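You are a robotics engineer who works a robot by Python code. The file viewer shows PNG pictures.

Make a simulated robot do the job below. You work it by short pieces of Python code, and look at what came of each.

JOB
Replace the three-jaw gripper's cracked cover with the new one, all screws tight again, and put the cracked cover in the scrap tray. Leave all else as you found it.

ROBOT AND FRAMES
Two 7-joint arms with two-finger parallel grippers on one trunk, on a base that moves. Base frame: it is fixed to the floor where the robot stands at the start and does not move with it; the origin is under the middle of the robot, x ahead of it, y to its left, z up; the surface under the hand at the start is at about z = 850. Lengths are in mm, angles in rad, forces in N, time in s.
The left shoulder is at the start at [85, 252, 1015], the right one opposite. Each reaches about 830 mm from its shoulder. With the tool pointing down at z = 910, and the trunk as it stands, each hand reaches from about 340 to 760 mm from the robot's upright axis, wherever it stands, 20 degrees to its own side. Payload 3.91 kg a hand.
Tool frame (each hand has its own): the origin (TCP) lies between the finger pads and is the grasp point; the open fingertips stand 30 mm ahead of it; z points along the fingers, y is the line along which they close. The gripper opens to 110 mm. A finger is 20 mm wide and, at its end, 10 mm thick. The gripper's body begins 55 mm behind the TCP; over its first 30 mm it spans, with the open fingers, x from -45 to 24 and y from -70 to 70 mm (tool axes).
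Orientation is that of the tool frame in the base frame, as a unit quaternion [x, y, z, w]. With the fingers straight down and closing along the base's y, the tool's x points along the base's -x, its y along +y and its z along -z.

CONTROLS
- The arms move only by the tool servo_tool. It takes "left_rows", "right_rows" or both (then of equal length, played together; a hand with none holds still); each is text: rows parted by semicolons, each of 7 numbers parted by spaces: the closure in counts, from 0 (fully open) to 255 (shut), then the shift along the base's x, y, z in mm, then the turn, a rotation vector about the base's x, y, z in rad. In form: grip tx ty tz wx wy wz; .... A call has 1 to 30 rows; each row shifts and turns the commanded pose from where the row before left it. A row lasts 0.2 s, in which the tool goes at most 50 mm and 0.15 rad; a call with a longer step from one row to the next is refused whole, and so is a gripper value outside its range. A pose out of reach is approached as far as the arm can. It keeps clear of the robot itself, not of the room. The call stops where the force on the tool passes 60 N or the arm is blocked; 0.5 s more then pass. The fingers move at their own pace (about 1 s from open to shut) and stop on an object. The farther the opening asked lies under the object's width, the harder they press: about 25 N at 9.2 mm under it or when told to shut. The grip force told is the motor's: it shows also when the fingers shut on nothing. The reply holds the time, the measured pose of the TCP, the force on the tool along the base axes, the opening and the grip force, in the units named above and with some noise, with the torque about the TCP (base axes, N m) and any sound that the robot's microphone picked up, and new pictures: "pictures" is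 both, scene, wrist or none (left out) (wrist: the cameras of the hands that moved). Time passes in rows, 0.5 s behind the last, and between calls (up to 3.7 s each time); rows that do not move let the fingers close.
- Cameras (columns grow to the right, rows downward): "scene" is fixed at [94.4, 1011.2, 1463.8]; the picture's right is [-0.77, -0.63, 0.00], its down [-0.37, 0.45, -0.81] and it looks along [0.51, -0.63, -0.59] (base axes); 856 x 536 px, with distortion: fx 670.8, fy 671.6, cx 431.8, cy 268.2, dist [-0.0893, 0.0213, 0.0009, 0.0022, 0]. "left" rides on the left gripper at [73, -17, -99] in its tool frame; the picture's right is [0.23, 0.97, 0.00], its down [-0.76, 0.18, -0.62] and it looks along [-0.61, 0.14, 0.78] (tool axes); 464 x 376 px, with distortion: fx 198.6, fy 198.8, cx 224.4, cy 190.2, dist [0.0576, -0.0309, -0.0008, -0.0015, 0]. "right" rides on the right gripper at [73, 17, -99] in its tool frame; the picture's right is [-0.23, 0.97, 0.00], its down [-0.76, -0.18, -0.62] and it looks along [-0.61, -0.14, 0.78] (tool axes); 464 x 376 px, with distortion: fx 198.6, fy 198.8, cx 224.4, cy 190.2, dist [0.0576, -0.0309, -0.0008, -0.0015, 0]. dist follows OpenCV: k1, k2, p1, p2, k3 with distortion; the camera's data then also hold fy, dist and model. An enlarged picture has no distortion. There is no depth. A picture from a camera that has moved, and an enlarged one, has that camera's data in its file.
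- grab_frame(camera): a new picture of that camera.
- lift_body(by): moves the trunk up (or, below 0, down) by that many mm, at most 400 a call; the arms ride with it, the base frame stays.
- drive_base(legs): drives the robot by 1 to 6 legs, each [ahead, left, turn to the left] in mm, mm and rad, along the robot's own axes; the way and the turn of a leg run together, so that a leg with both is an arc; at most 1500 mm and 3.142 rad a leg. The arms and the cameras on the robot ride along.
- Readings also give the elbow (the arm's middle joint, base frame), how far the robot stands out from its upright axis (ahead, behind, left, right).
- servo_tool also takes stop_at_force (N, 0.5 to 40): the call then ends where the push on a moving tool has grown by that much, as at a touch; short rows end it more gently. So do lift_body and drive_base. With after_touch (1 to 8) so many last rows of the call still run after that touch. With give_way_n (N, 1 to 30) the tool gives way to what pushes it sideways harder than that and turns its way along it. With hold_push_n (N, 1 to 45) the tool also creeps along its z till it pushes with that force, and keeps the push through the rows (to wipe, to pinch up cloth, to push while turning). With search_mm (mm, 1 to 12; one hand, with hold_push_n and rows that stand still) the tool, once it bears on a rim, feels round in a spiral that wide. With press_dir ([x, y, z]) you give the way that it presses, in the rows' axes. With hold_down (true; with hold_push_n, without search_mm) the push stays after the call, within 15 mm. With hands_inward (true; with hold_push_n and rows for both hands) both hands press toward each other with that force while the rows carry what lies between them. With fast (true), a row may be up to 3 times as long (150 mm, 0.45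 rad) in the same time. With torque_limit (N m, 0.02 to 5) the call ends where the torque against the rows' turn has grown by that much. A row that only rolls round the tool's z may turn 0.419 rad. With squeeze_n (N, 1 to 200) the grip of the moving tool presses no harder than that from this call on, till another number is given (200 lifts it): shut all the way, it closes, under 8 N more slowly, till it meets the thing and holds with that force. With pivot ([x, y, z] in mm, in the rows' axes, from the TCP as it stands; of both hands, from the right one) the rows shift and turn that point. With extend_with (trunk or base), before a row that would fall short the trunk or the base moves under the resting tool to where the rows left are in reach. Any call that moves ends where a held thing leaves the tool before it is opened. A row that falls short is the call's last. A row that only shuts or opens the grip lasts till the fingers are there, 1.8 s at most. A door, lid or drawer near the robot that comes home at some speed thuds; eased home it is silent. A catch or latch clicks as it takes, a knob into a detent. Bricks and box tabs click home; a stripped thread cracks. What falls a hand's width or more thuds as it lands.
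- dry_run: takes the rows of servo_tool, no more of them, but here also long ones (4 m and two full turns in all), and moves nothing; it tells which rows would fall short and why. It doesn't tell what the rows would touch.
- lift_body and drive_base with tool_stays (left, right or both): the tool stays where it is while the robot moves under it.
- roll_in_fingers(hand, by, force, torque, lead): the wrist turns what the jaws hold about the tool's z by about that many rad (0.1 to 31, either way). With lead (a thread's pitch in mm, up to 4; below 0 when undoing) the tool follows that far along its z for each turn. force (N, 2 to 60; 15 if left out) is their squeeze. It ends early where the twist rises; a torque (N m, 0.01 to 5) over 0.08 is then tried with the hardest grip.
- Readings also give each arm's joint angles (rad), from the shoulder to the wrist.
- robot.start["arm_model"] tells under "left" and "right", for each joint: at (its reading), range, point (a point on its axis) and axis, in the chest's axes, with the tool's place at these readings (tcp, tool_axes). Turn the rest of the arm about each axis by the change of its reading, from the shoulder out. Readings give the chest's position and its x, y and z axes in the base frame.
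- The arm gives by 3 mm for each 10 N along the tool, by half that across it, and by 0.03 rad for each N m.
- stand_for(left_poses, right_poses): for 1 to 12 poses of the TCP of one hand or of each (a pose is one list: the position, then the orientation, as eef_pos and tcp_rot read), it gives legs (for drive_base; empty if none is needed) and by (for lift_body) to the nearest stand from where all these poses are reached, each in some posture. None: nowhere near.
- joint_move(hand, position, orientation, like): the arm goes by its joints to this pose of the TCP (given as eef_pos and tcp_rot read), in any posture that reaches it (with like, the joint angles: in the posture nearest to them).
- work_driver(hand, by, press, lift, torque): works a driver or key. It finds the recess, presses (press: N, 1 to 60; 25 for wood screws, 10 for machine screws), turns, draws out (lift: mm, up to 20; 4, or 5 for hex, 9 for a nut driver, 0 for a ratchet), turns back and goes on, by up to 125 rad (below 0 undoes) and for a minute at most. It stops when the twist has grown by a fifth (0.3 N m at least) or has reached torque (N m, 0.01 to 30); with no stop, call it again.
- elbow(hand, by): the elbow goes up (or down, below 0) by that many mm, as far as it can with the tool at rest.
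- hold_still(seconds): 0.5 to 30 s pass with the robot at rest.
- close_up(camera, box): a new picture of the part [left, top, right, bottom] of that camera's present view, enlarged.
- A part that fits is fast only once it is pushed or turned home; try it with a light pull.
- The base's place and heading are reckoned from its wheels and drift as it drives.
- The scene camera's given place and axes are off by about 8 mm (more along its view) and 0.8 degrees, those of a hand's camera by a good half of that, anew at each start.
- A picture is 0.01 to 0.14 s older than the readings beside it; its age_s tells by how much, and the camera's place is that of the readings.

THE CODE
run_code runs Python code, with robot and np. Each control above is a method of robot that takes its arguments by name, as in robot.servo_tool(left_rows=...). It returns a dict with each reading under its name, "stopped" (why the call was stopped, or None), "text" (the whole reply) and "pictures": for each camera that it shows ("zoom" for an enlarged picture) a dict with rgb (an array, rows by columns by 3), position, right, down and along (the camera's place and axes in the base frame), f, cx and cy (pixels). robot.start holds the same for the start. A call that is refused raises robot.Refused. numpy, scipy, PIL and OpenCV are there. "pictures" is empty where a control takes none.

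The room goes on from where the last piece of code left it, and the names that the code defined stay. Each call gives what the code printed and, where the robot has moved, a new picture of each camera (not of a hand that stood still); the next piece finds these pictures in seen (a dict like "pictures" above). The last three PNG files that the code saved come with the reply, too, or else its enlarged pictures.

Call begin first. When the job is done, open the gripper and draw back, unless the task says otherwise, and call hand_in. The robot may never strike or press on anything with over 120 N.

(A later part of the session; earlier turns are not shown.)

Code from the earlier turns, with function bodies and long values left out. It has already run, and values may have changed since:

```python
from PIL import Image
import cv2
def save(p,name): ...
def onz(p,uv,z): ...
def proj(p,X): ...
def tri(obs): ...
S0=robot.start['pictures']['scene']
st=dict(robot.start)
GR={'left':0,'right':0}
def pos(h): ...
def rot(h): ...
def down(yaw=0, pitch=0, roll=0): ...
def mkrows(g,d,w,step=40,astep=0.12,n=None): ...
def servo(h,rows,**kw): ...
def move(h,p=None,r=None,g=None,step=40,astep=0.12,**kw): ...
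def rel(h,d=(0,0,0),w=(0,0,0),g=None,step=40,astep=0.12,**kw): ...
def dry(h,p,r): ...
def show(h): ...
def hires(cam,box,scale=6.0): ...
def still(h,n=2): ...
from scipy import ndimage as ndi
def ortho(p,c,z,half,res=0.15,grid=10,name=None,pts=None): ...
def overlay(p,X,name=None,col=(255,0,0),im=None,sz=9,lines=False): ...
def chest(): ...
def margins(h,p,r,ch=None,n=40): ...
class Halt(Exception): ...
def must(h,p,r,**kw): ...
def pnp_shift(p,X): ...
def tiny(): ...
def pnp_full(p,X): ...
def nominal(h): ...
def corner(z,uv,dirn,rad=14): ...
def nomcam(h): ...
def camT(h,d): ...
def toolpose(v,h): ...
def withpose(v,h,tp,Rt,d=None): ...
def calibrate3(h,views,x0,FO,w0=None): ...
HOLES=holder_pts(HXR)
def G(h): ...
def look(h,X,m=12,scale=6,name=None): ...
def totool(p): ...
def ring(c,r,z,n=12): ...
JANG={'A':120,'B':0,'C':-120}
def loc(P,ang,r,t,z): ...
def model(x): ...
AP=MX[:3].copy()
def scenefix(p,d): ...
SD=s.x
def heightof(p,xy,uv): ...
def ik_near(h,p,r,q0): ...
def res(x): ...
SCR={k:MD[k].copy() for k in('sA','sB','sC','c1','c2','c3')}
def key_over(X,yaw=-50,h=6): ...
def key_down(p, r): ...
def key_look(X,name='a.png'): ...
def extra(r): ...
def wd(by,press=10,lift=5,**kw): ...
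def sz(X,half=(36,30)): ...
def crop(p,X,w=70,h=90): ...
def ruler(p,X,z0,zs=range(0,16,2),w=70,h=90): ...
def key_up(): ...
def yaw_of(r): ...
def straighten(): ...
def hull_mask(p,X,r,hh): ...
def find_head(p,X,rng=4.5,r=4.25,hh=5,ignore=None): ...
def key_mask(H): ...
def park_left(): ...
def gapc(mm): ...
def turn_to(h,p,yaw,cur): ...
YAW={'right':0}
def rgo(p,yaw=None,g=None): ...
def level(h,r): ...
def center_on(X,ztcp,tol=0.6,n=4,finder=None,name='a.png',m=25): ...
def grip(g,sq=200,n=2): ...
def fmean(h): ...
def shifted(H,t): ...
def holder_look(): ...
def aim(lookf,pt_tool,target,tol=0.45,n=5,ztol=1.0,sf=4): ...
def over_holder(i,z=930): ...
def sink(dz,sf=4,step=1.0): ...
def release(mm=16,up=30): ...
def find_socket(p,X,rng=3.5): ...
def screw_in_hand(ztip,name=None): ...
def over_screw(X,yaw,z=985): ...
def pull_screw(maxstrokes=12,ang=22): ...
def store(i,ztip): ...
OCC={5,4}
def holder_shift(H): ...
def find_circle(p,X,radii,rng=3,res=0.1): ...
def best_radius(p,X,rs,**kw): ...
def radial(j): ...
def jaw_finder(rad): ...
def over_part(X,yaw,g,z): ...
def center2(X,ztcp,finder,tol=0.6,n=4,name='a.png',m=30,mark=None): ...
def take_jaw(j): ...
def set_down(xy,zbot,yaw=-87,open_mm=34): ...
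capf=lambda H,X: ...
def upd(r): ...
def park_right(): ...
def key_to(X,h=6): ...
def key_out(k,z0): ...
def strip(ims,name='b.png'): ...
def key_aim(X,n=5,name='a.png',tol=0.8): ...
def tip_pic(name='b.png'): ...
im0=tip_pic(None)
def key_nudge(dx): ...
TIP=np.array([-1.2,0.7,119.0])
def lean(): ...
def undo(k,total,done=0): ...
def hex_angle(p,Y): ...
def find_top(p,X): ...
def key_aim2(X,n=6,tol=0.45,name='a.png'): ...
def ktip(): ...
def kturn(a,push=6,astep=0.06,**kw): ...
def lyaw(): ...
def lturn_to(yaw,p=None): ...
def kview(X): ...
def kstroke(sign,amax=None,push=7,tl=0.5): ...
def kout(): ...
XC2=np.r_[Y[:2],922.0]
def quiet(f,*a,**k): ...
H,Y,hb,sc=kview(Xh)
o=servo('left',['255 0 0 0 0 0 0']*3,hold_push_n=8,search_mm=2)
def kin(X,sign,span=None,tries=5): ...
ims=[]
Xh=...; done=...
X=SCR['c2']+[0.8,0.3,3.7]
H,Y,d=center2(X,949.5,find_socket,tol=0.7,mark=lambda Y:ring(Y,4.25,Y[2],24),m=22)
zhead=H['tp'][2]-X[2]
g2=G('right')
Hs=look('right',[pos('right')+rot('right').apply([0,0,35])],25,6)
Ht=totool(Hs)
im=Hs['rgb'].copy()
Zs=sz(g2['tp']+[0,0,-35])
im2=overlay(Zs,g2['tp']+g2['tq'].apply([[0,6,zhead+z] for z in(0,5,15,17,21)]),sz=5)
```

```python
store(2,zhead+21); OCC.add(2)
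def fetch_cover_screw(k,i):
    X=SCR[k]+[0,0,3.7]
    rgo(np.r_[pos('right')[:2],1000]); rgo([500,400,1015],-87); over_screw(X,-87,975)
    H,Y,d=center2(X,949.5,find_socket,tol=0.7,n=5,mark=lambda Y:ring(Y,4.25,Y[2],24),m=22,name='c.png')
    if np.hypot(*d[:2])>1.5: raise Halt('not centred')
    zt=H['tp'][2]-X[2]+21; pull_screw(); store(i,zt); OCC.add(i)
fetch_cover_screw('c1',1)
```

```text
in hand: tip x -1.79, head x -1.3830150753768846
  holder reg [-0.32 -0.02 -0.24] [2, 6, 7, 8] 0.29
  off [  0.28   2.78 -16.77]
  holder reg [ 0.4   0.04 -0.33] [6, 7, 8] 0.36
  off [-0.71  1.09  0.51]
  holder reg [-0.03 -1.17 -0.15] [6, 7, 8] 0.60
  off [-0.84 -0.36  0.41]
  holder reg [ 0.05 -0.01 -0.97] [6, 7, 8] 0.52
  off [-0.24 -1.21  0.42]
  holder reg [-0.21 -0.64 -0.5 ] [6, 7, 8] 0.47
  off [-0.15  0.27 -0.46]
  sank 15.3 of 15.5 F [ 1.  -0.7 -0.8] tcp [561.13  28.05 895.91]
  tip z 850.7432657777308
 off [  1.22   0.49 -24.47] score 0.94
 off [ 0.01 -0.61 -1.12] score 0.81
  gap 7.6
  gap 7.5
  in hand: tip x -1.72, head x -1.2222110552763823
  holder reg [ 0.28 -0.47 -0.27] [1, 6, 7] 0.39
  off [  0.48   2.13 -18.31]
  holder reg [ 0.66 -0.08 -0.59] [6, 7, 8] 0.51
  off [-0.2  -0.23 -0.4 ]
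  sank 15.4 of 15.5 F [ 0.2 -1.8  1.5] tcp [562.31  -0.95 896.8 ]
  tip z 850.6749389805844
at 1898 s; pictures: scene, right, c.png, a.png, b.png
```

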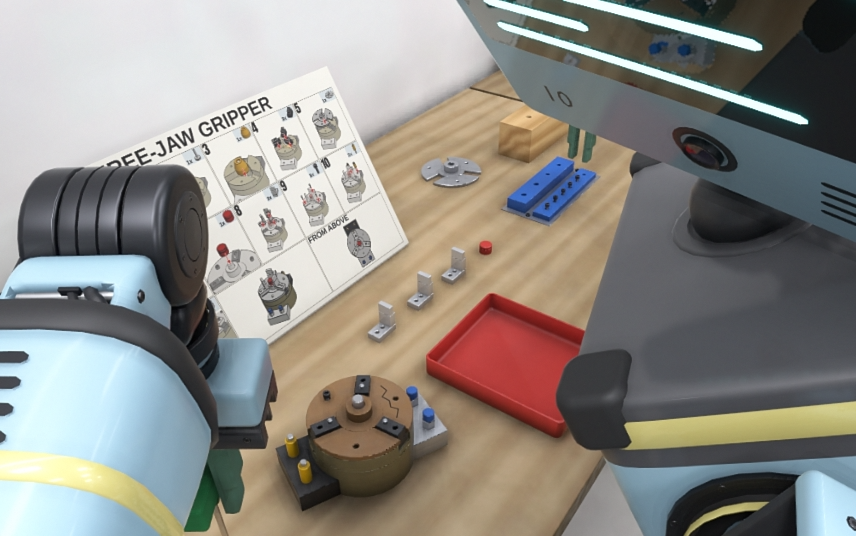

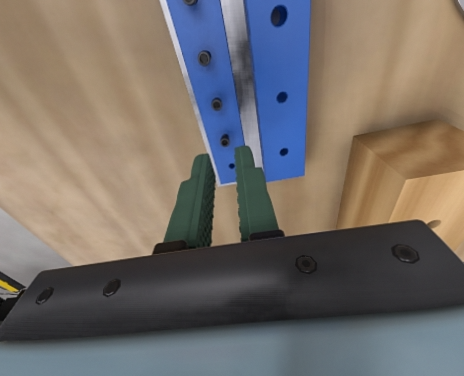

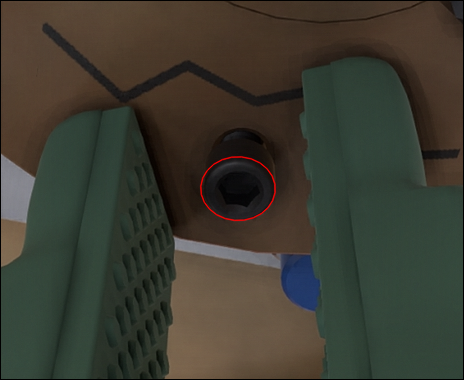

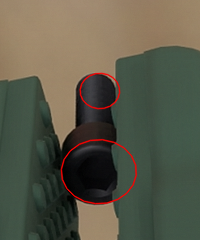

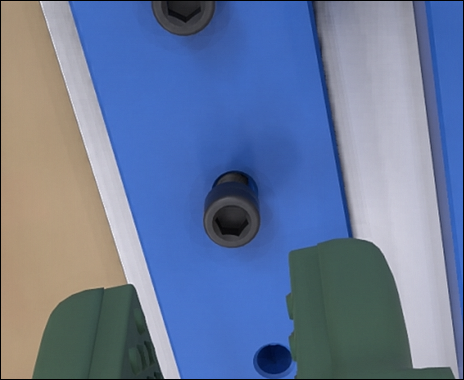

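```python
quiet(fetch_cover_screw,'c3',0)
im0=look('right',[HOLES[0]],22,6)['rgb']
rgo(np.r_[pos('right')[:2],1000]); rgo([500,400,1015],-87); rgo([455,681,1000],-112,g=0); still('right')
B1=look('right',np.r_[ring(AP,62,910),ring(AP,15,950)],8,5)
rgo([455,681,1000],8); still('right')
B2=look('right',np.r_[ring(AP,62,910),ring(AP,15,950)],8,5,'b.png')
Sa4=scenefix(hires('scene',[290,372,432,461],6),SD); save(Sa4,'c.png'); Image.fromarray(im0[100:280,140:330]).save('a.png')
```

```text
off [ -1.9    2.27 -24.35] score 0.95
 off [-0.44 -0.39  0.25] score 0.83
  gap 7.7
STOPPED: stopped in row 4 (right hand): the force on the tool changed by as much as was asked; the comma
  still held, stroke 0 [-0.4 -0.2  0.5] [498.4 687.4 948.6]
  gap 6.9
  in hand: tip x -0.66, head x None
  holder reg [ 0.16 -0.95 -0.57] [0, 6, 7] 0.57
  off [ -0.16   1.71 -19.11]
  holder reg [ 0.17 -0.88 -0.03] [6, 7] 0.52
  off [ 0.36 -0.42  0.74]
  holder reg [ 0.82 -0.69  0.04] [6, 7] 0.59
  off [-1.09 -0.13  0.7 ]
  holder reg [ 0.54 -0.87 -0.21] [6, 7] 0.62
  off [ 0.68 -0.13 -0.73]
  holder reg [ 0.3  -0.45 -0.6 ] [6, 7] 0.52
  off [-0.12  0.05 -0.4 ]
STOPPED: stopped in row 9 (right hand): the force on the tool changed by as much as was asked; the comma
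  sank 5.8 of 15.5 F [ 0.   0.7 -0.2] tcp [564.6  -30.61 905.1 ]
  tip z 860.351840886856

Traceback (most recent call last):
  File "code103", line 2, in <module>
    quiet(fetch_cover_screw,'c3',0)
    ~~~~~^^^^^^^^^^^^^^^^^^^^^^^^^^
  File "code98", line 6, in quiet
    with contextlib.redirect_stdout(buf): return f(*a,**k)
                                                 ~^^^^^^^^
  File "code102", line 8, in fetch_cover_screw
    zt=H['tp'][2]-X[2]+21; pull_screw(); store(i,zt); OCC.add(i)
                                         ~~~~~^^^^^^
  File "code72", line 24, in store
    if zt>854: raise Halt('not in')
               ^^^^^^^^^^^^^^^^^^^^
Halt: not in
at 1936 s; pictures: scene, right, c.png, a.png
```

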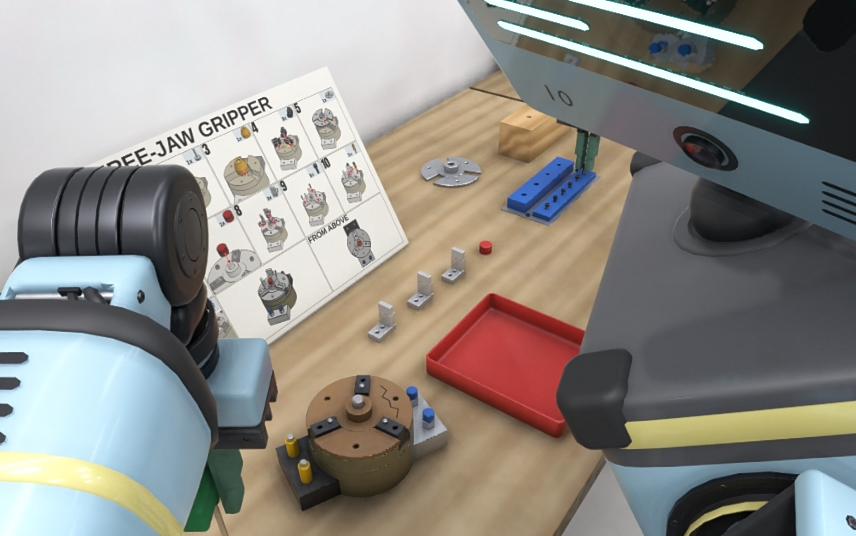

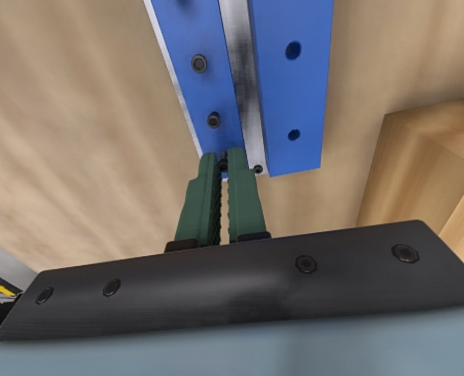

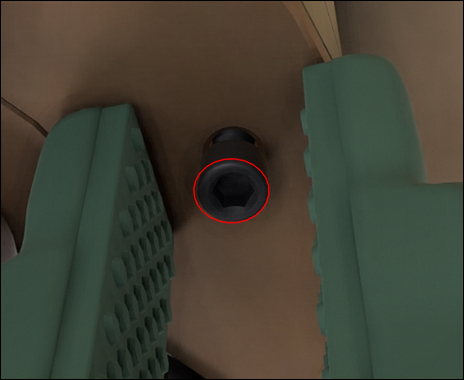

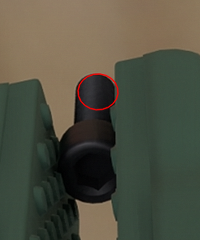

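```python
Hz=look('right',[HOLES[0]],22,6)
rel('right',[0,0,6],step=2); still('right')
Hy=look('right',[HOLES[0]],22,6); Y,sc=find_circle(Hy,HOLES[0],[3.65],rng=2.5); print(Y,HOLES[0],sc, Y-Hy['tp'], Hy['tq'].inv().apply(Y-Hy['tp']))
im=overlay(Hy,ring(Y,3.65,Y[2],24),lines=True)
Image.fromarray(cv2.resize(np.hstack([Hz['rgb'][120:340,150:310],im[120:340,150:310]]),None,fx=2.5,fy=2.5,interpolation=cv2.INTER_CUBIC)).save('a.png')
```

```text
[564.5  -33.62 861.11] [564.25 -32.87 861.11] 0.4742571 [  0.04  -3.45 -48.96] [-3.39 -0.28 48.97]
at 1938 s; pictures: scene, right, a.png
```

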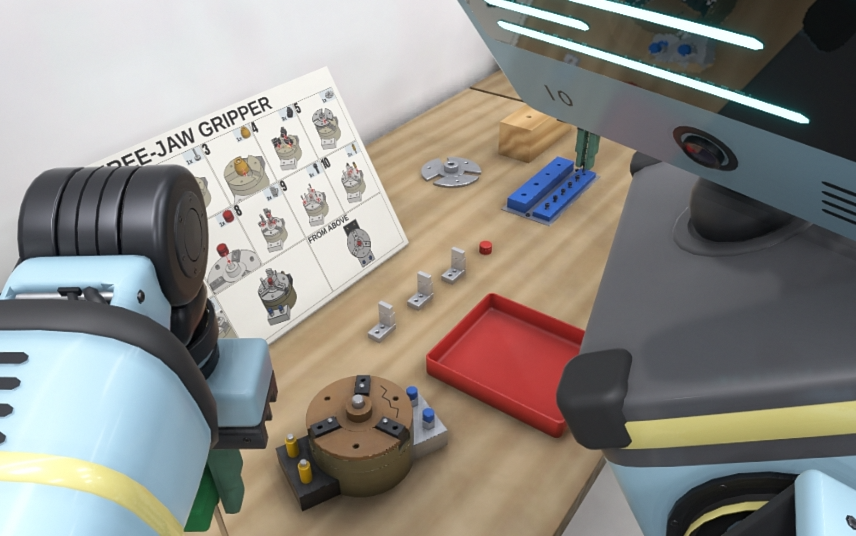

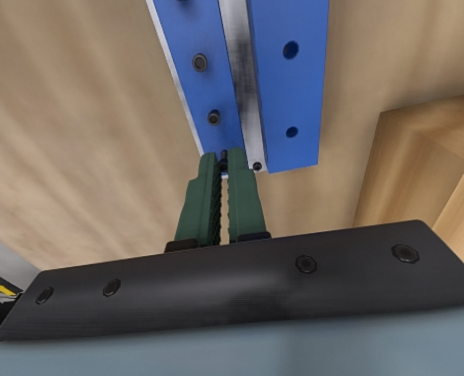

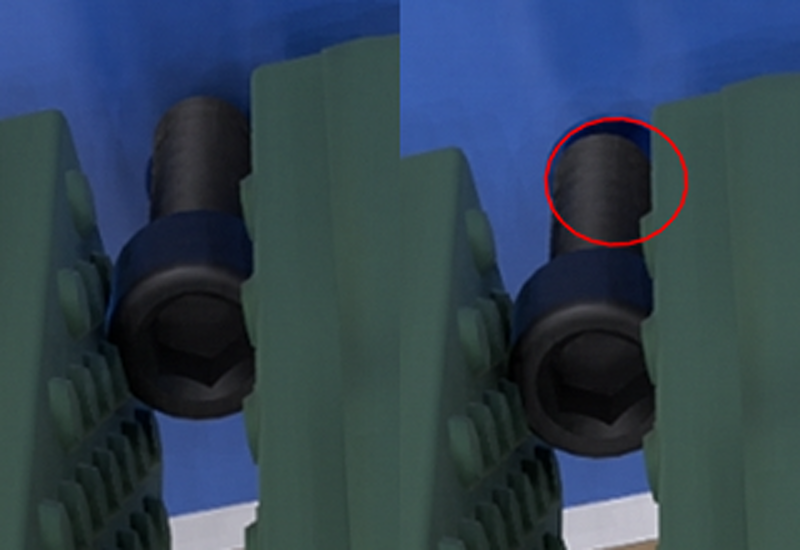

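```python
def cycle(h,d,up=8):
    g=GR[h]; d=np.array(d,float)
    rows=mkrows(g,[d[0],d[1],up+max(d[2],0)],[0,0,0],n=2)+mkrows(g,[0,0,0],[0,0,0],n=1)+mkrows(g,[0,0,-up+min(d[2],0)],[0,0,0],step=2)
    o=servo(h,rows); still(h); return o
def aim(lookf,pt_tool,target,tol=0.45,n=5,ztol=1.5,sf=4,h='right'):
    for i in range(n):
        H=lookf(); d=np.array(target)-(H['tp']+H['tq'].apply(pt_tool)); print('  off',d)
        if (np.hypot(d[0],d[1])<tol and abs(d[2])<ztol and i>0) or i==n-1: break
        if d[2]<-8:
            w=(down(YAW['right'])*H['tq'].inv()).as_rotvec()
            rel(h,[d[0],d[1],d[2]+8],w,step=6); o=rel(h,[0,0,-8],step=2,stop_at_force=sf); still(h)
            if o['stopped']: raise Halt('touch')
        else:
            if abs(d[2])<0.8: d[2]=0
            cycle(h,d)
    return H,d
def hole_look(X,r=3.65):
    def f():
        H=look('right',[X],22,6); Y,sc=find_circle(H,X,[r],rng=3.2); t=np.array(X)-Y; print('   hole %.2f'%sc,t,end=''); return shifted(H,t)
    return f
tip=np.array([-0.66,-0.4,44.75])
H,d=aim(hole_look(HOLES[0]),tip,HOLES[0]+[0,0,6],tol=0.25,n=6)
H2=holder_look(); print(HOLES[0]-(H2['tp']+H2['tq'].apply(tip)))
Image.fromarray(overlay(H,ring(HOLES[0],3.65,861.1,24),lines=True)[100:340,130:330]).save('a.png')
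```

```text
hole 0.47 [-0.25  0.75  0.  ]  off [ 0.27 -2.72  1.79]
   hole 0.44 [-0.45  0.45  0.  ]  off [-0.21  0.58 -0.09]
   hole 0.47 [-0.75  0.95  0.  ]  off [ 0.48  0.56 -0.62]
   hole 0.48 [-0.15  0.65  0.  ]  off [-0.43 -0.2  -0.9 ]
   hole 0.48 [-0.35  0.35  0.  ]  off [-0.03  0.17  0.66]
  holder reg [-0.14 -0.63 -0.32] [6, 7] 0.41
[-0.25  1.15 -5.02]
at 1946 s; pictures: scene, a.png
```

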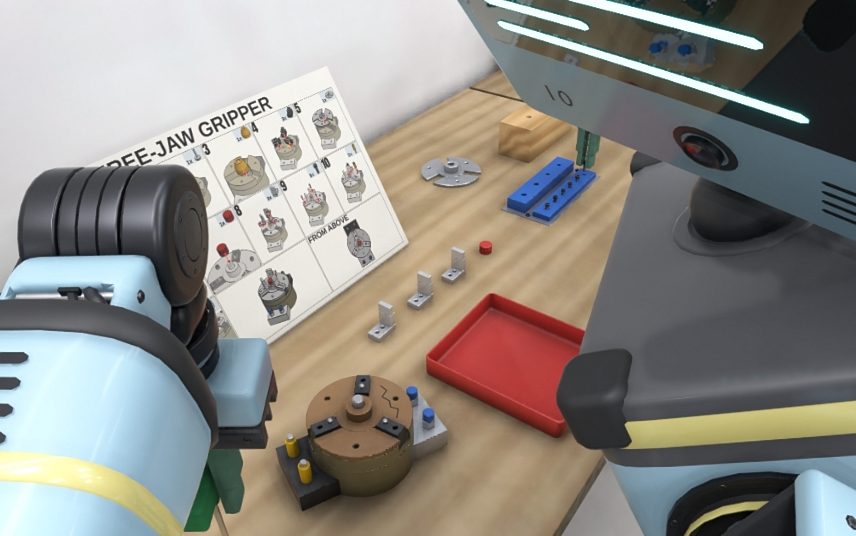

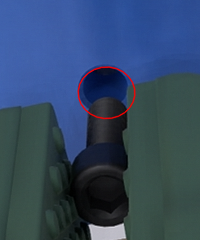

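```python
g,o=sink(18); zt=g['tp'][2]-tip[2]; print(zt)
if zt<854:
    release(); OCC.add(0); still('right'); im0=look('right',[HOLES[0]],22,6)['rgb']; Image.fromarray(im0[100:280,140:330]).save('a.png')
    rgo(np.r_[pos('right')[:2],1000]); rgo([500,400,1015],-87); rgo([455,681,1000],-112,g=0); still('right')
    B1=look('right',np.r_[ring(AP,62,910),ring(AP,15,950)],8,5)
    rgo([455,681,1000],8); still('right')
    B2=look('right',np.r_[ring(AP,62,910),ring(AP,15,950)],8,5,'b.png')
    Sa4=scenefix(hires('scene',[290,372,432,461],6),SD); save(Sa4,'c.png')
```

```text
sank 16.4 of 18.0 F [ 0.8 -0.7  3.8] tcp [564.53 -32.24 894.75]
850.002248375356
at 1965 s; pictures: scene, right, a.png, b.png, c.png
```

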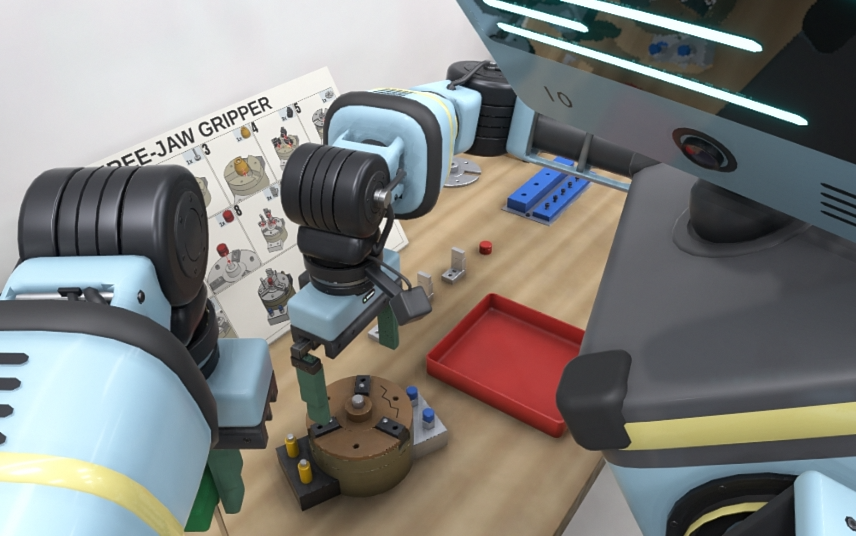

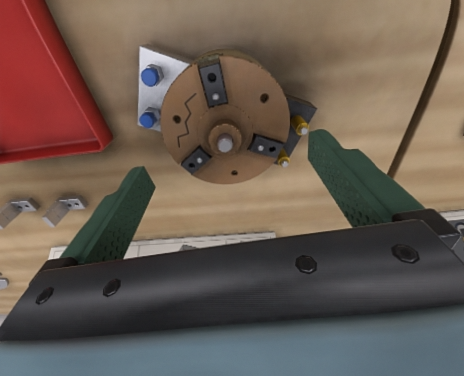

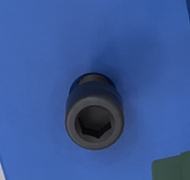

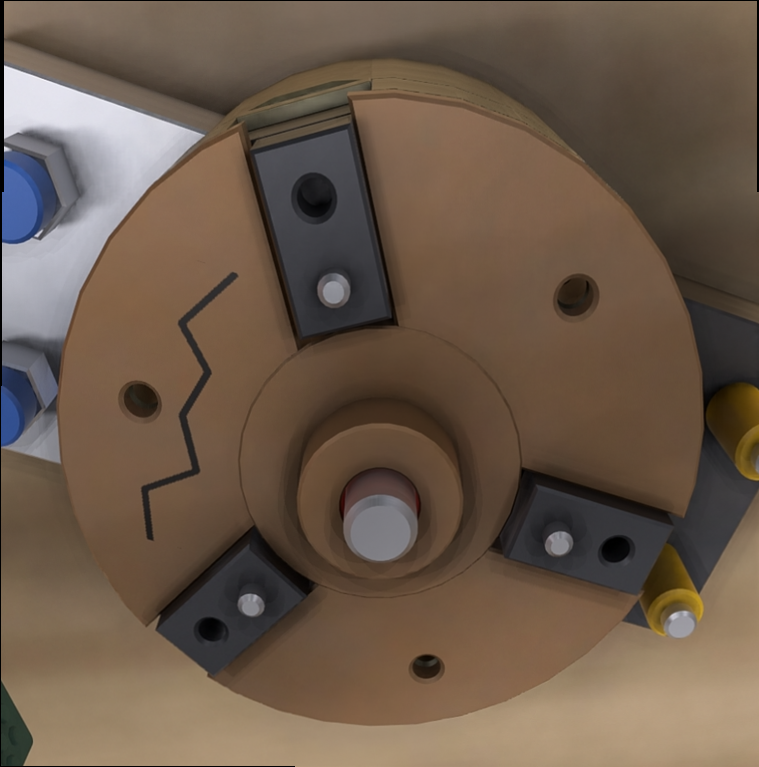

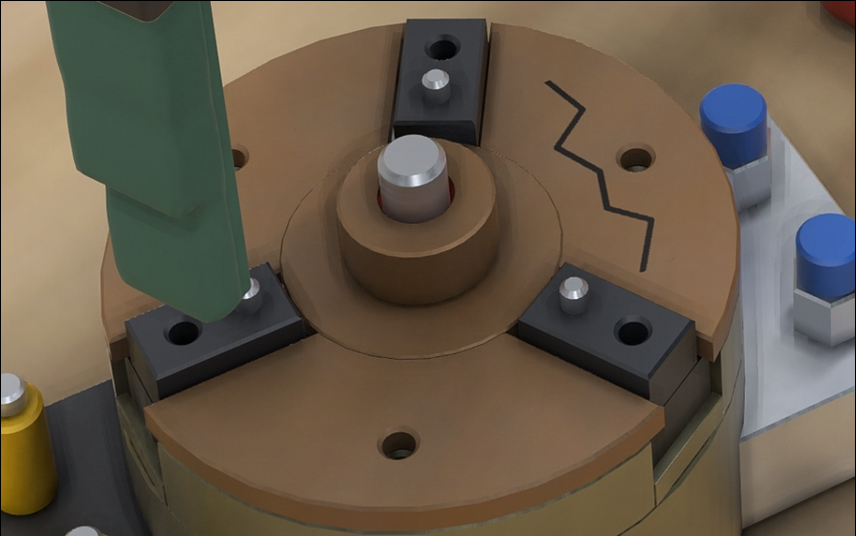

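```python
def tri_circle(views,X,r,rng=3):
    obs=[];scs=[]
    for v in views:
        Y,sc=find_circle(v,X,r,rng=rng); obs.append((v,proj(v,Y)[0])); scs.append(round(float(sc),2))
    P,e=tri(obs); return P,np.round(e,2),scs
def polar(P): d=P[:2]-AP[:2]; return 'r %.2f a %.2f z %.2f'%(np.hypot(*d),np.degrees(np.arctan2(d[1],d[0])),P[2])
print('hub',best_radius(B2,np.r_[AP[:2],930],np.arange(11.5,14,0.15)))
print('rod',best_radius(B2,np.r_[AP[:2],941],np.arange(4.2,6.4,0.15)))
print('mhole',best_radius(B2,loc(AP,120,45.3,0,923),np.arange(2.2,3.8,0.1)))
print('pin',best_radius(B2,loc(AP,120,33.3,0,927),np.arange(1.2,2.6,0.1)))
print('chole',best_radius(B2,loc(AP,60,43.3,0,917),np.arange(2.5,4.2,0.1)))
V=[B1,B2]
for n,X,r in [('hub',np.r_[AP[:2],930],[12.3]),('rod',np.r_[AP[:2],941],[4.9])]+[('mh'+j,loc(AP,a,45.3,0,923),[3.2]) for j,a in JANG.items()]+[('pin'+j,loc(AP,a,33.3,0,927),[1.5]) for j,a in JANG.items()]+[('ch%d'%a,loc(AP,a,43.3,0,917),[3.6]) for a in(180,60,-60)]:
    P,e,sc=tri_circle(V,X,r,2); print(n,P,polar(P),e,sc)
```

```text
hub [(np.float64(13.900000000000006), array([455.67, 681.51, 930.  ]), np.float32(0.69307363)), (np.float64(13.750000000000005), array([455.52, 681.36, 930.  ]), np.float32(0.5183479)), (np.float64(13.600000000000005), array([455.37, 681.21, 930.  ]), np.float32(0.43322247))]
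rod [(np.float64(6.000000000000004), array([454.97, 681.71, 941.  ]), np.float32(0.9007547)), (np.float64(5.850000000000004), array([454.92, 681.66, 941.  ]), np.float32(0.85354173)), (np.float64(5.700000000000004), array([454.77, 681.41, 941.  ]), np.float32(0.70217884))]
mhole [(np.float64(3.4000000000000012), array([410.42, 675.34, 923.  ]), np.float32(0.9900863)), (np.float64(3.300000000000001), array([410.42, 675.34, 923.  ]), np.float32(0.96715546)), (np.float64(2.900000000000001), array([409.92, 675.64, 923.  ]), np.float32(0.894336))]
pin [(np.float64(2.500000000000001), array([422.2 , 677.13, 927.  ]), np.float32(1.2081425)), (np.float64(2.4000000000000012), array([422.2 , 677.13, 927.  ]), np.float32(1.1207948)), (np.float64(2.3000000000000007), array([422.  , 677.13, 927.  ]), np.float32(0.84253776))]
chole [(np.float64(2.9000000000000004), array([428.57, 715.19, 917.  ]), np.float32(0.90811455)), (np.float64(2.8000000000000003), array([428.57, 715.19, 917.  ]), np.float32(0.8429236)), (np.float64(3.0000000000000004), array([428.47, 715.19, 917.  ]), np.float32(0.7869186))]
hub [455.86 681.08 926.76] r 0.91 a 11.01 z 926.76 [0.93 0.93] [0.26, 0.31]
rod [455.71 681.02 941.66] r 0.74 a 8.66 z 941.66 [0.68 0.68] [0.65, 0.52]
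mhA [410.78 674.86 922.34] r 44.60 a -172.21 z 922.34 [0.59 0.59] [0.55, 0.74]
mhB [471.59 723.02 920.91] r 45.28 a 68.47 z 920.91 [0.74 0.74] [0.52, 0.53]
mhC [482.91 646.14 922.62] r 44.60 a -51.21 z 922.62 [0.77 0.77] [0.49, 0.52]
pinA [422.61 676.5  927.73] r 32.66 a -172.25 z 927.73 [0.63 0.63] [1.12, 0.75]
pinB [467.46 711.9  927.91] r 33.42 a 68.05 z 927.91 [0.72 0.72] [0.52, 0.61]
pinC [476.57 655.18 926.25] r 33.59 a -49.99 z 926.25 [0.74 0.74] [0.43, 0.62]
ch180 [439.83 641.13 917.75] r 42.56 a -110.84 z 917.75 [0.74 0.74] [0.88, 0.62]
ch60 [428.89 714.63 917.52] r 42.63 a 127.72 z 917.52 [0.63 0.63] [0.72, 0.63]
ch-60 [498.12 687.32 917.7 ] r 43.62 a 8.45 z 917.70 [0.76 0.76] [0.54, 0.73]
at 1965 s; pictures: none, as the robot has not moved
```

```python
S0f=scenefix(S0,SD)
TR=np.array([onz(S0f,uv,875) for uv in [(492,294),(615,344),(560,421),(427,356)]]); print(TR,TR.mean(0))
XH=np.r_[AP[:2],930.0]
GR['right']=gapc(38); servo('right',['%d 0 0 0 0 0 0'%GR['right']]*2)
def center3(X,ztcp,finder,tol=0.5,n=5,name='a.png',m=30,mark=None):
    for i in range(n):
        H=look('right',[X],m,6); Y,sc=finder(H,X); d=np.r_[Y[:2],ztcp]-H['tp']
        print(' off',d,'score %.2f'%sc)
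        if (np.hypot(d[0],d[1])<tol and abs(d[2])<1.2 and i>0) or i==n-1: break
        if d[2]<-8:
            w=(down(YAW['right'])*H['tq'].inv()).as_rotvec()
            rel('right',[d[0],d[1],0],w); o=rel('right',[0,0,d[2]+8],step=5,stop_at_force=5) ; o=rel('right',[0,0,-8],step=2,stop_at_force=5); still('right')
            if o['stopped']: raise Halt('touch')
        else:
            if abs(d[2])<0.8: d[2]=0
            cycle('right',d)
    if name: overlay(H,(mark(Y) if mark else ring(Y,1,Y[2],24)),name,lines=True)
    return H,Y,d
H,Y,d=center3(XH,954.5,lambda H,X: find_circle(H,X,[13.2],rng=3),mark=lambda Y:ring(Y,13.2,930,40))
grip(255,200); print('gap',st['right_finger_gap'],fmean('right'))
C_old=look('right',ring(AP,60,917),8,4)
o=rel('right',[0,0,8],step=1,stop_at_force=8); print(fmean('right'))
save(sz(XH),'b.png')
```

```text
[[487.83 381.79 875.  ]
 [305.41 369.56 875.  ]
 [297.01 524.03 875.  ]
 [481.47 534.45 875.  ]] [392.93 452.46 875.  ]
 off [  0.19  -0.48 -44.05] score 0.32
 off [-0.4   0.6  -1.01] score 0.44
 off [-0.19 -0.29 -0.24] score 0.45
gap 27.7 [-0.2 -0.6  0.2]
[-0.4 -0.7 -4. ]
at 1978 s; pictures: scene, right, a.png, b.png
```

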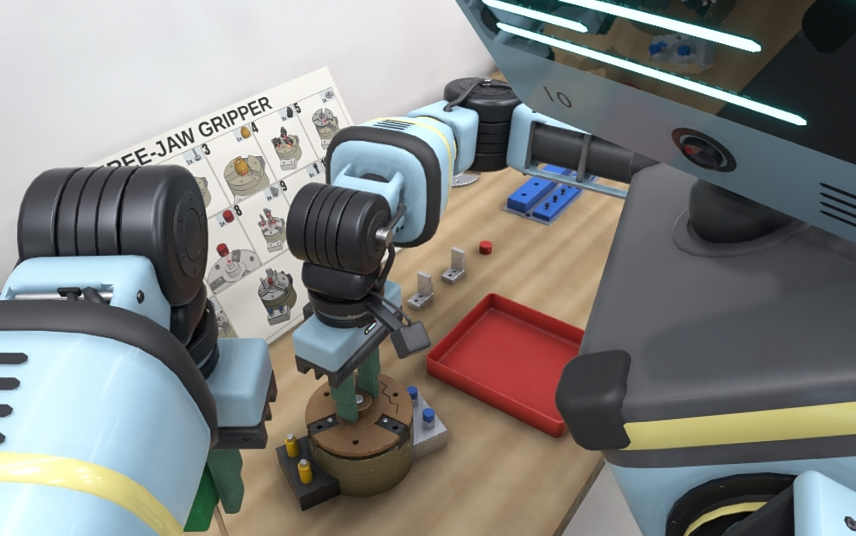

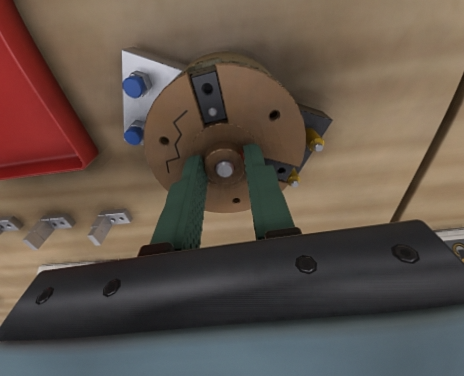

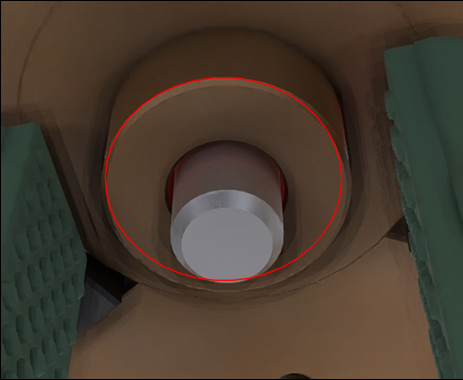

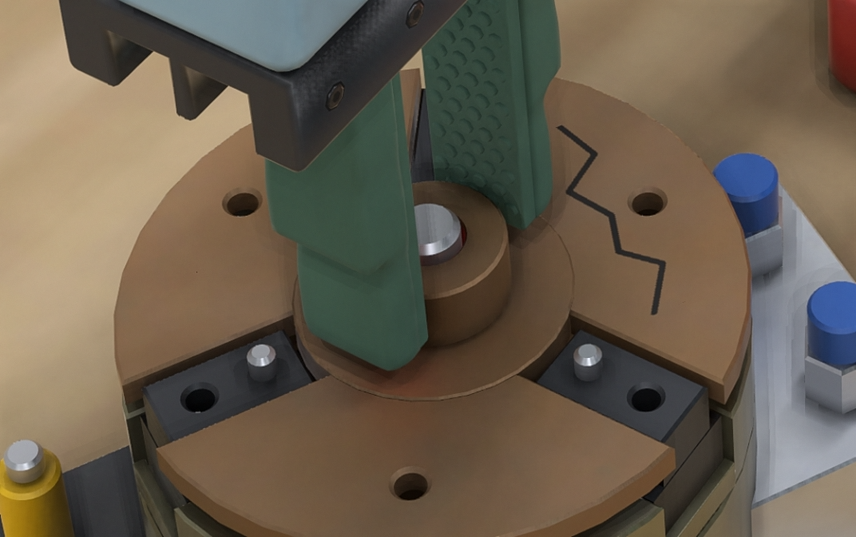

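```python
o=rel('right',[0,0,26],step=2,stop_at_force=6); print(fmean('right'))
if o['stopped']: raise Halt('caught')
rel('right',[0,0,25],step=6); still('right'); save(sz(XH+[0,0,10]),'a.png')
print(dry('right',[400,453,1013],down(8)))
must('right',[400,453,1013],down(8),step=15); must('right',[400,453,915],down(8),step=12); still('right'); show('right')
```

```text
[ 0.6 -0.2 -5.9]
every row is in reach
Traceback (most recent call last):
  File "code109", line 6, in <module>
    must('right',[400,453,1013],down(8),step=15); must('right',[400,453,915],down(8),step=12); still('right'); show('right')
                                                  ~~~~^^^^^^^^^^^^^^^^^^^^^^^^^^^^^^^^^^^^^^^
  File "code35", line 5, in must
    if not t.startswith('every'): raise Halt(t)
                                  ^^^^^^^^^^^^^
Halt: right hand would fall short: row 1 (row 1: joint 4 at its end (1 is at the shoulder); short by 71.0 mm and 0.0 rad; the last pose is in reach with the trunk moved by 50.0 mm; with extend_with the robot looks for a place from which the rows are in reach)
at 1987 s; pictures: scene, right, a.png
```

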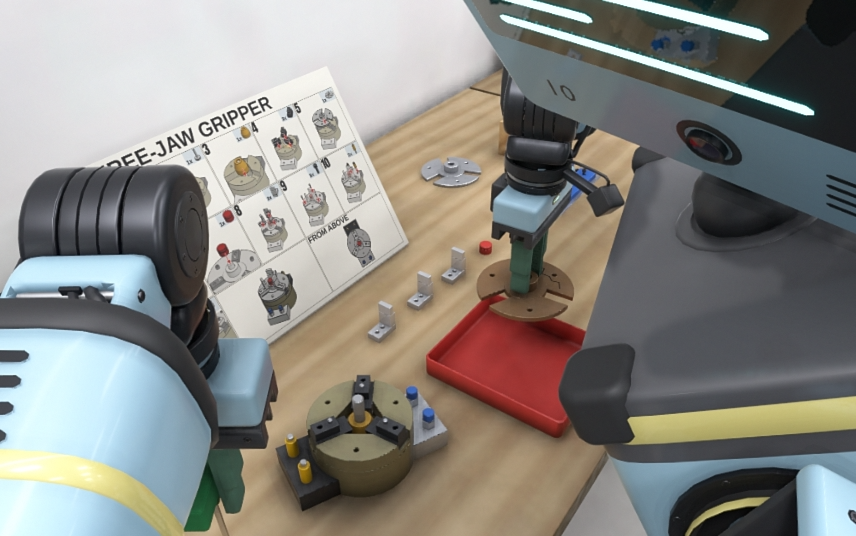

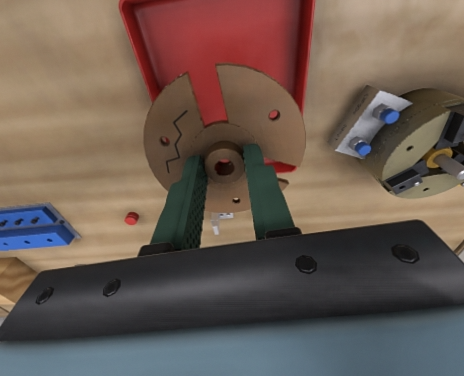

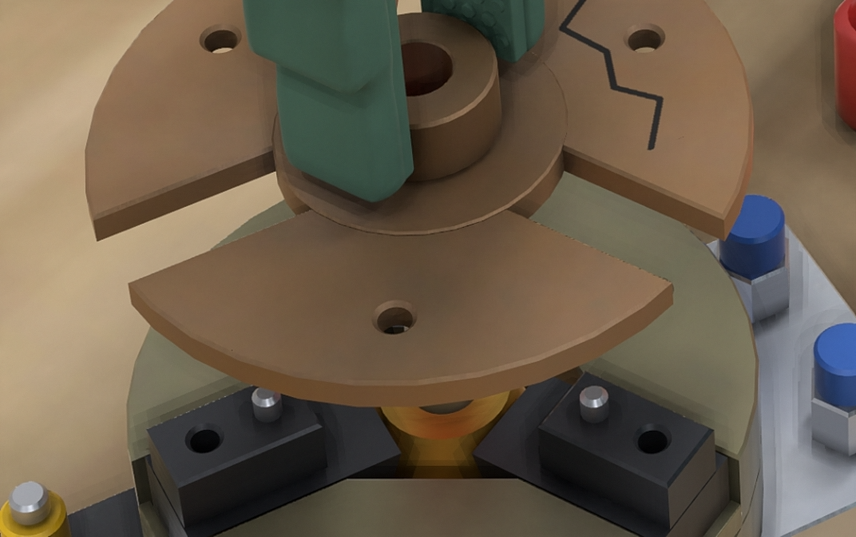

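```python
g=G('right'); print(st['right_joint angles'],chest()[0])
for uv in [(124,5),(157,102),(303,128),(308,10),(291,168)]: print(onz(g,uv,875))
for p in ([412,462,890],[405,455,890],[415,465,890]):
    d=np.array(p)-pos('right'); print(p,robot.dry_run(right_rows='; '.join(mkrows(255,d,[0,0,0],step=15)))['text'])
```

```text
[2.147, 0.864, -1.269, 2.498, -1.255, 1.747, -1.319] [  99.6  553.6 1123.8]
[305.61 375.56 875.  ]
[381.71 380.26 875.  ]
[422.97 541.59 875.  ]
[320.82 528.47 875.  ]
[477.24 535.03 875.  ]
[412, 462, 890] every row is in reach
[405, 455, 890] right hand would fall short: row 4 (row 4: joint 4 at its end (1 is at the shoulder); short by 14.0 mm and 0.0 rad; another posture of the arm reaches the last pose; with extend_with the robot looks for a place from which the rows are in reach)
[415, 465, 890] every row is in reach
at 1987 s; pictures: scene
```

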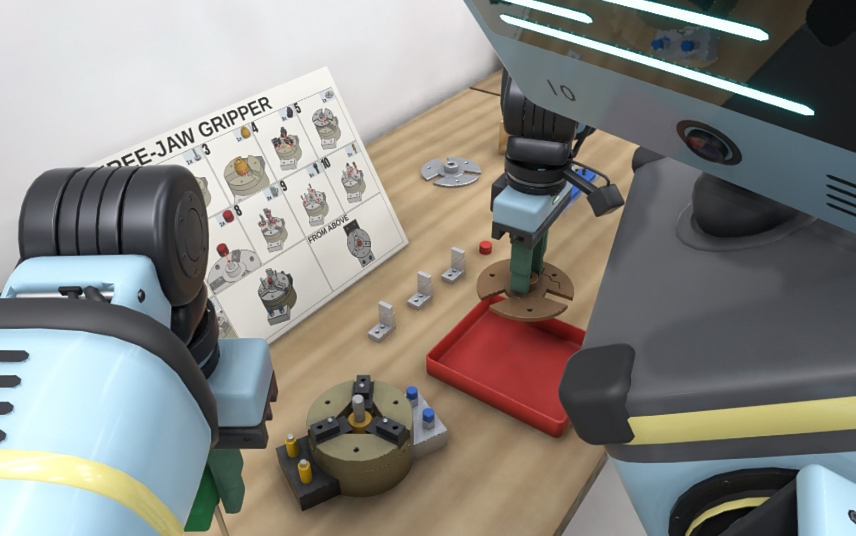

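```python
move('right',[412,462,1005],down(8),step=10); o=move('right',[412,462,925],step=15)
o=rel('right',[0,0,-20],step=3,stop_at_force=4)
if not o['stopped']: g,o=sink(16,sf=5,step=0.8)
print(G('right')['tp'],fmean('right'),st['right_joint angles'])
if G('right')['tp'][2]<899 and o['stopped']:
    release(44,up=70)
still('right')
```

```text
STOPPED: stopped in row 14 (right hand): the force on the tool changed by as much as was asked; the comm
  sank 7.4 of 16.0 F [-0.5 -0.3 -3.2] tcp [411.94 462.92 896.74]
[411.94 462.92 896.74] [-0.1 -0.7 -3.2] [1.909, 0.867, -1.496, 2.487, -1.682, 1.625, -1.374]
at 1999 s; pictures: scene, right
```

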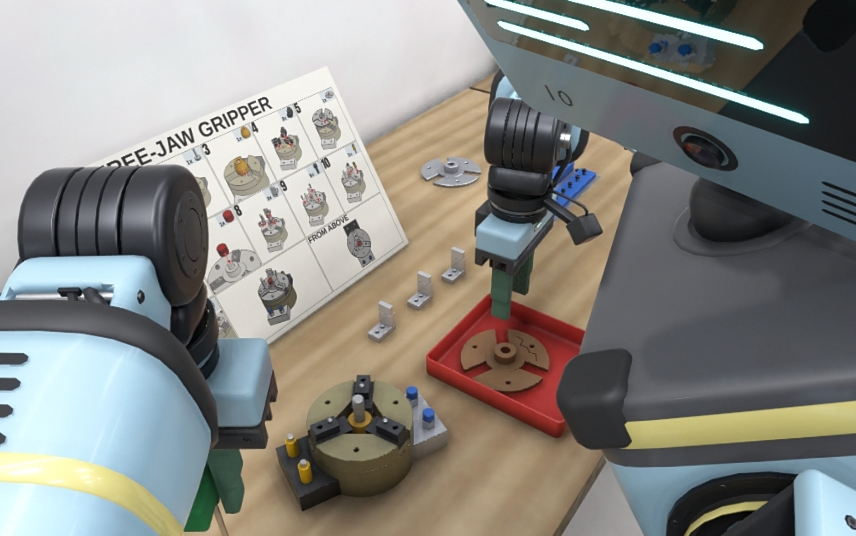

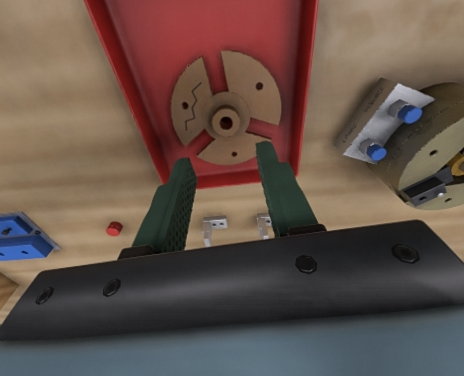

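```python
rgo([430,500,1015],0); OV=[]
for yaw in (8,-112,-220):
    rgo([455,681,1005],yaw,g=0); still('right'); OV.append(look('right',np.r_[ring(AP,88,900),ring(AP,15,945)],6,4.5))
save(OV[0],'a.png'); Sa5=scenefix(hires('scene',[290,372,432,461],6),SD)
```

```text
at 2011 s; pictures: scene, right, a.png
```

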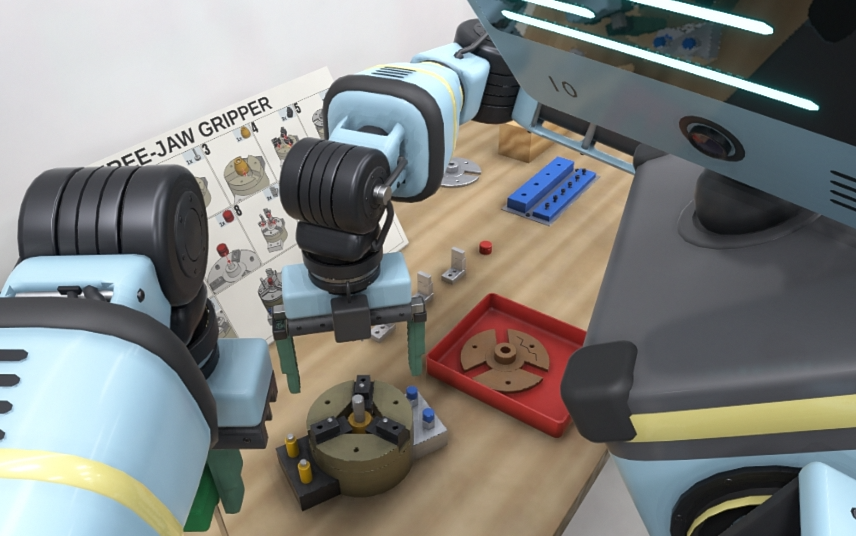

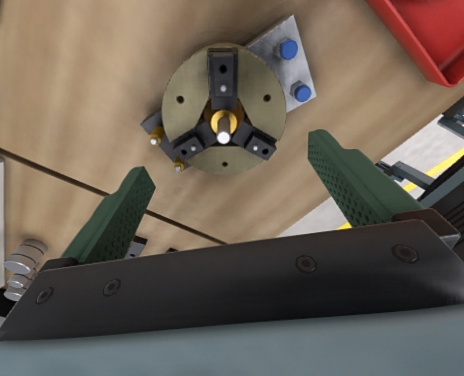

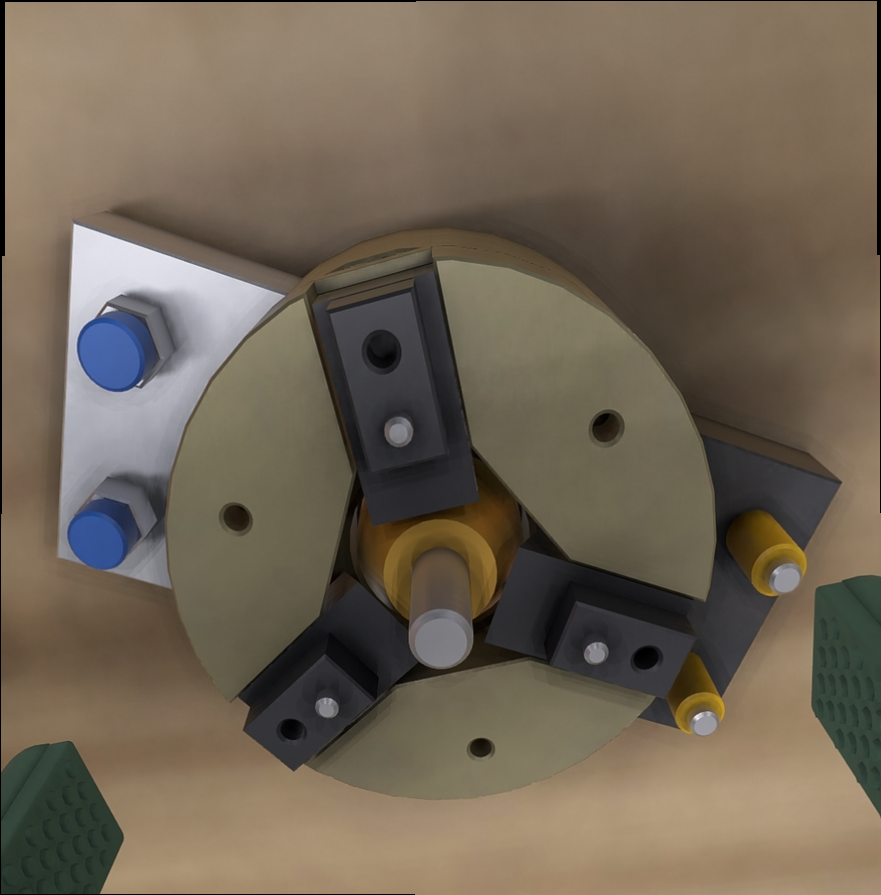

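```python
def find_rings(p,X,spec,rng=3,res=0.1):
    X=np.array(X,float); k3=(p['position'][:2]-X[:2])/(p['position'][2]-X[2])
    rmax=max(r+abs(dz)*np.hypot(*k3) for r,dz in spec)+0.5; half=rmax+rng+0.3
    O=ortho(p,X,X[2],half,res,0); im=O['clean'].astype(np.float32)
    green=(im[...,1]>im[...,0]+10)&(im[...,1]>im[...,2]+3)&(im[...,0]<95); bad=ndi.binary_dilation(green|(im.max(2)<2),iterations=6)
    v=cv2.GaussianBlur(np.log(im+15),(0,0),1.2); gx=cv2.Sobel(v,cv2.CV_32F,1,0);gy=cv2.Sobel(v,cv2.CV_32F,0,1)
    A=(gx*gx).sum(2);B=(gx*gy).sum(2);C=(gy*gy).sum(2); nrm=(A+C+0.05)**0.85
    w=(~bad)/nrm; a=((A-C)*w).astype(np.float32);b=(2*B*w).astype(np.float32)
    n=int(rmax/res); yy,xx=np.mgrid[-n:n+1,-n:n+1]; kc=0;ks=0;tot=0
    for r,dz in spec:
        s=-dz*k3; ux=xx+s[1]/res; uy=yy+s[0]/res; rr=np.hypot(ux,uy)*res; th=np.arctan2(uy,ux); k=np.exp(-0.5*((rr-r)/0.12)**2)
        kc=kc+k*np.cos(2*th); ks=ks+k*np.sin(2*th); tot+=k.sum()
    sc=cv2.matchTemplate(a,(kc/tot).astype(np.float32),cv2.TM_CCORR)+cv2.matchTemplate(b,(ks/tot).astype(np.float32),cv2.TM_CCORR)
    j=np.unravel_index(sc.argmax(),sc.shape); return O['xy'](j[1]+n,j[0]+n),float(sc.max())
def best_spec(p,X,r0s,c=0.8,sgn=-1,rng=2.5):
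    out=sorted([(find_rings(p,X,[(r,0),(r+sgn*c,-c)],rng)[::-1],round(r,2)) for r in r0s],key=lambda t:-t[0][0]); return out[0]
v=OV[0]
S1=tri([(OV[0],(785,577)),(Sa5,(9,388))])[0]; print(S1)
for n,uv,z in [('f1',(112,352),899),('f2',(98,533),899),('s1',(785,577),905),('s2',(704,722),905)]: print(n,onz(v,uv,z))
print('hh',best_spec(v,loc(AP,60,43.3,0,912),np.arange(3,4,.1)))
print('mh',best_spec(v,loc(AP,120,45.3,0,922.5),np.arange(3,4,.1)))
print('pin',best_spec(v,loc(AP,120,33.3,0,927.5),np.arange(1.3,2,.1),sgn=1))
print('rod',best_spec(v,np.r_[AP[:2],941.5],np.arange(4.5,5.4,.1),c=1.0,sgn=1))
save(OV[1],'a.png')
```

```text
[466.64 752.08 928.12]
f1 [410.   620.92 899.  ]
f2 [443.75 607.35 899.  ]
s1 [463.63 754.6  905.  ]
s2 [498.52 740.72 905.  ]
hh ((0.9777711629867554, array([428.47, 713.99, 912.  ])), np.float64(3.3))
mh ((0.9305101633071899, array([410.42, 674.04, 922.5 ])), np.float64(3.4))
pin ((0.9538552761077881, array([422.3 , 675.82, 927.5 ])), np.float64(1.6))
rod ((0.8593215942382812, array([455.14, 680.48, 941.5 ])), np.float64(4.9))
at 2011 s; pictures: a.png
```

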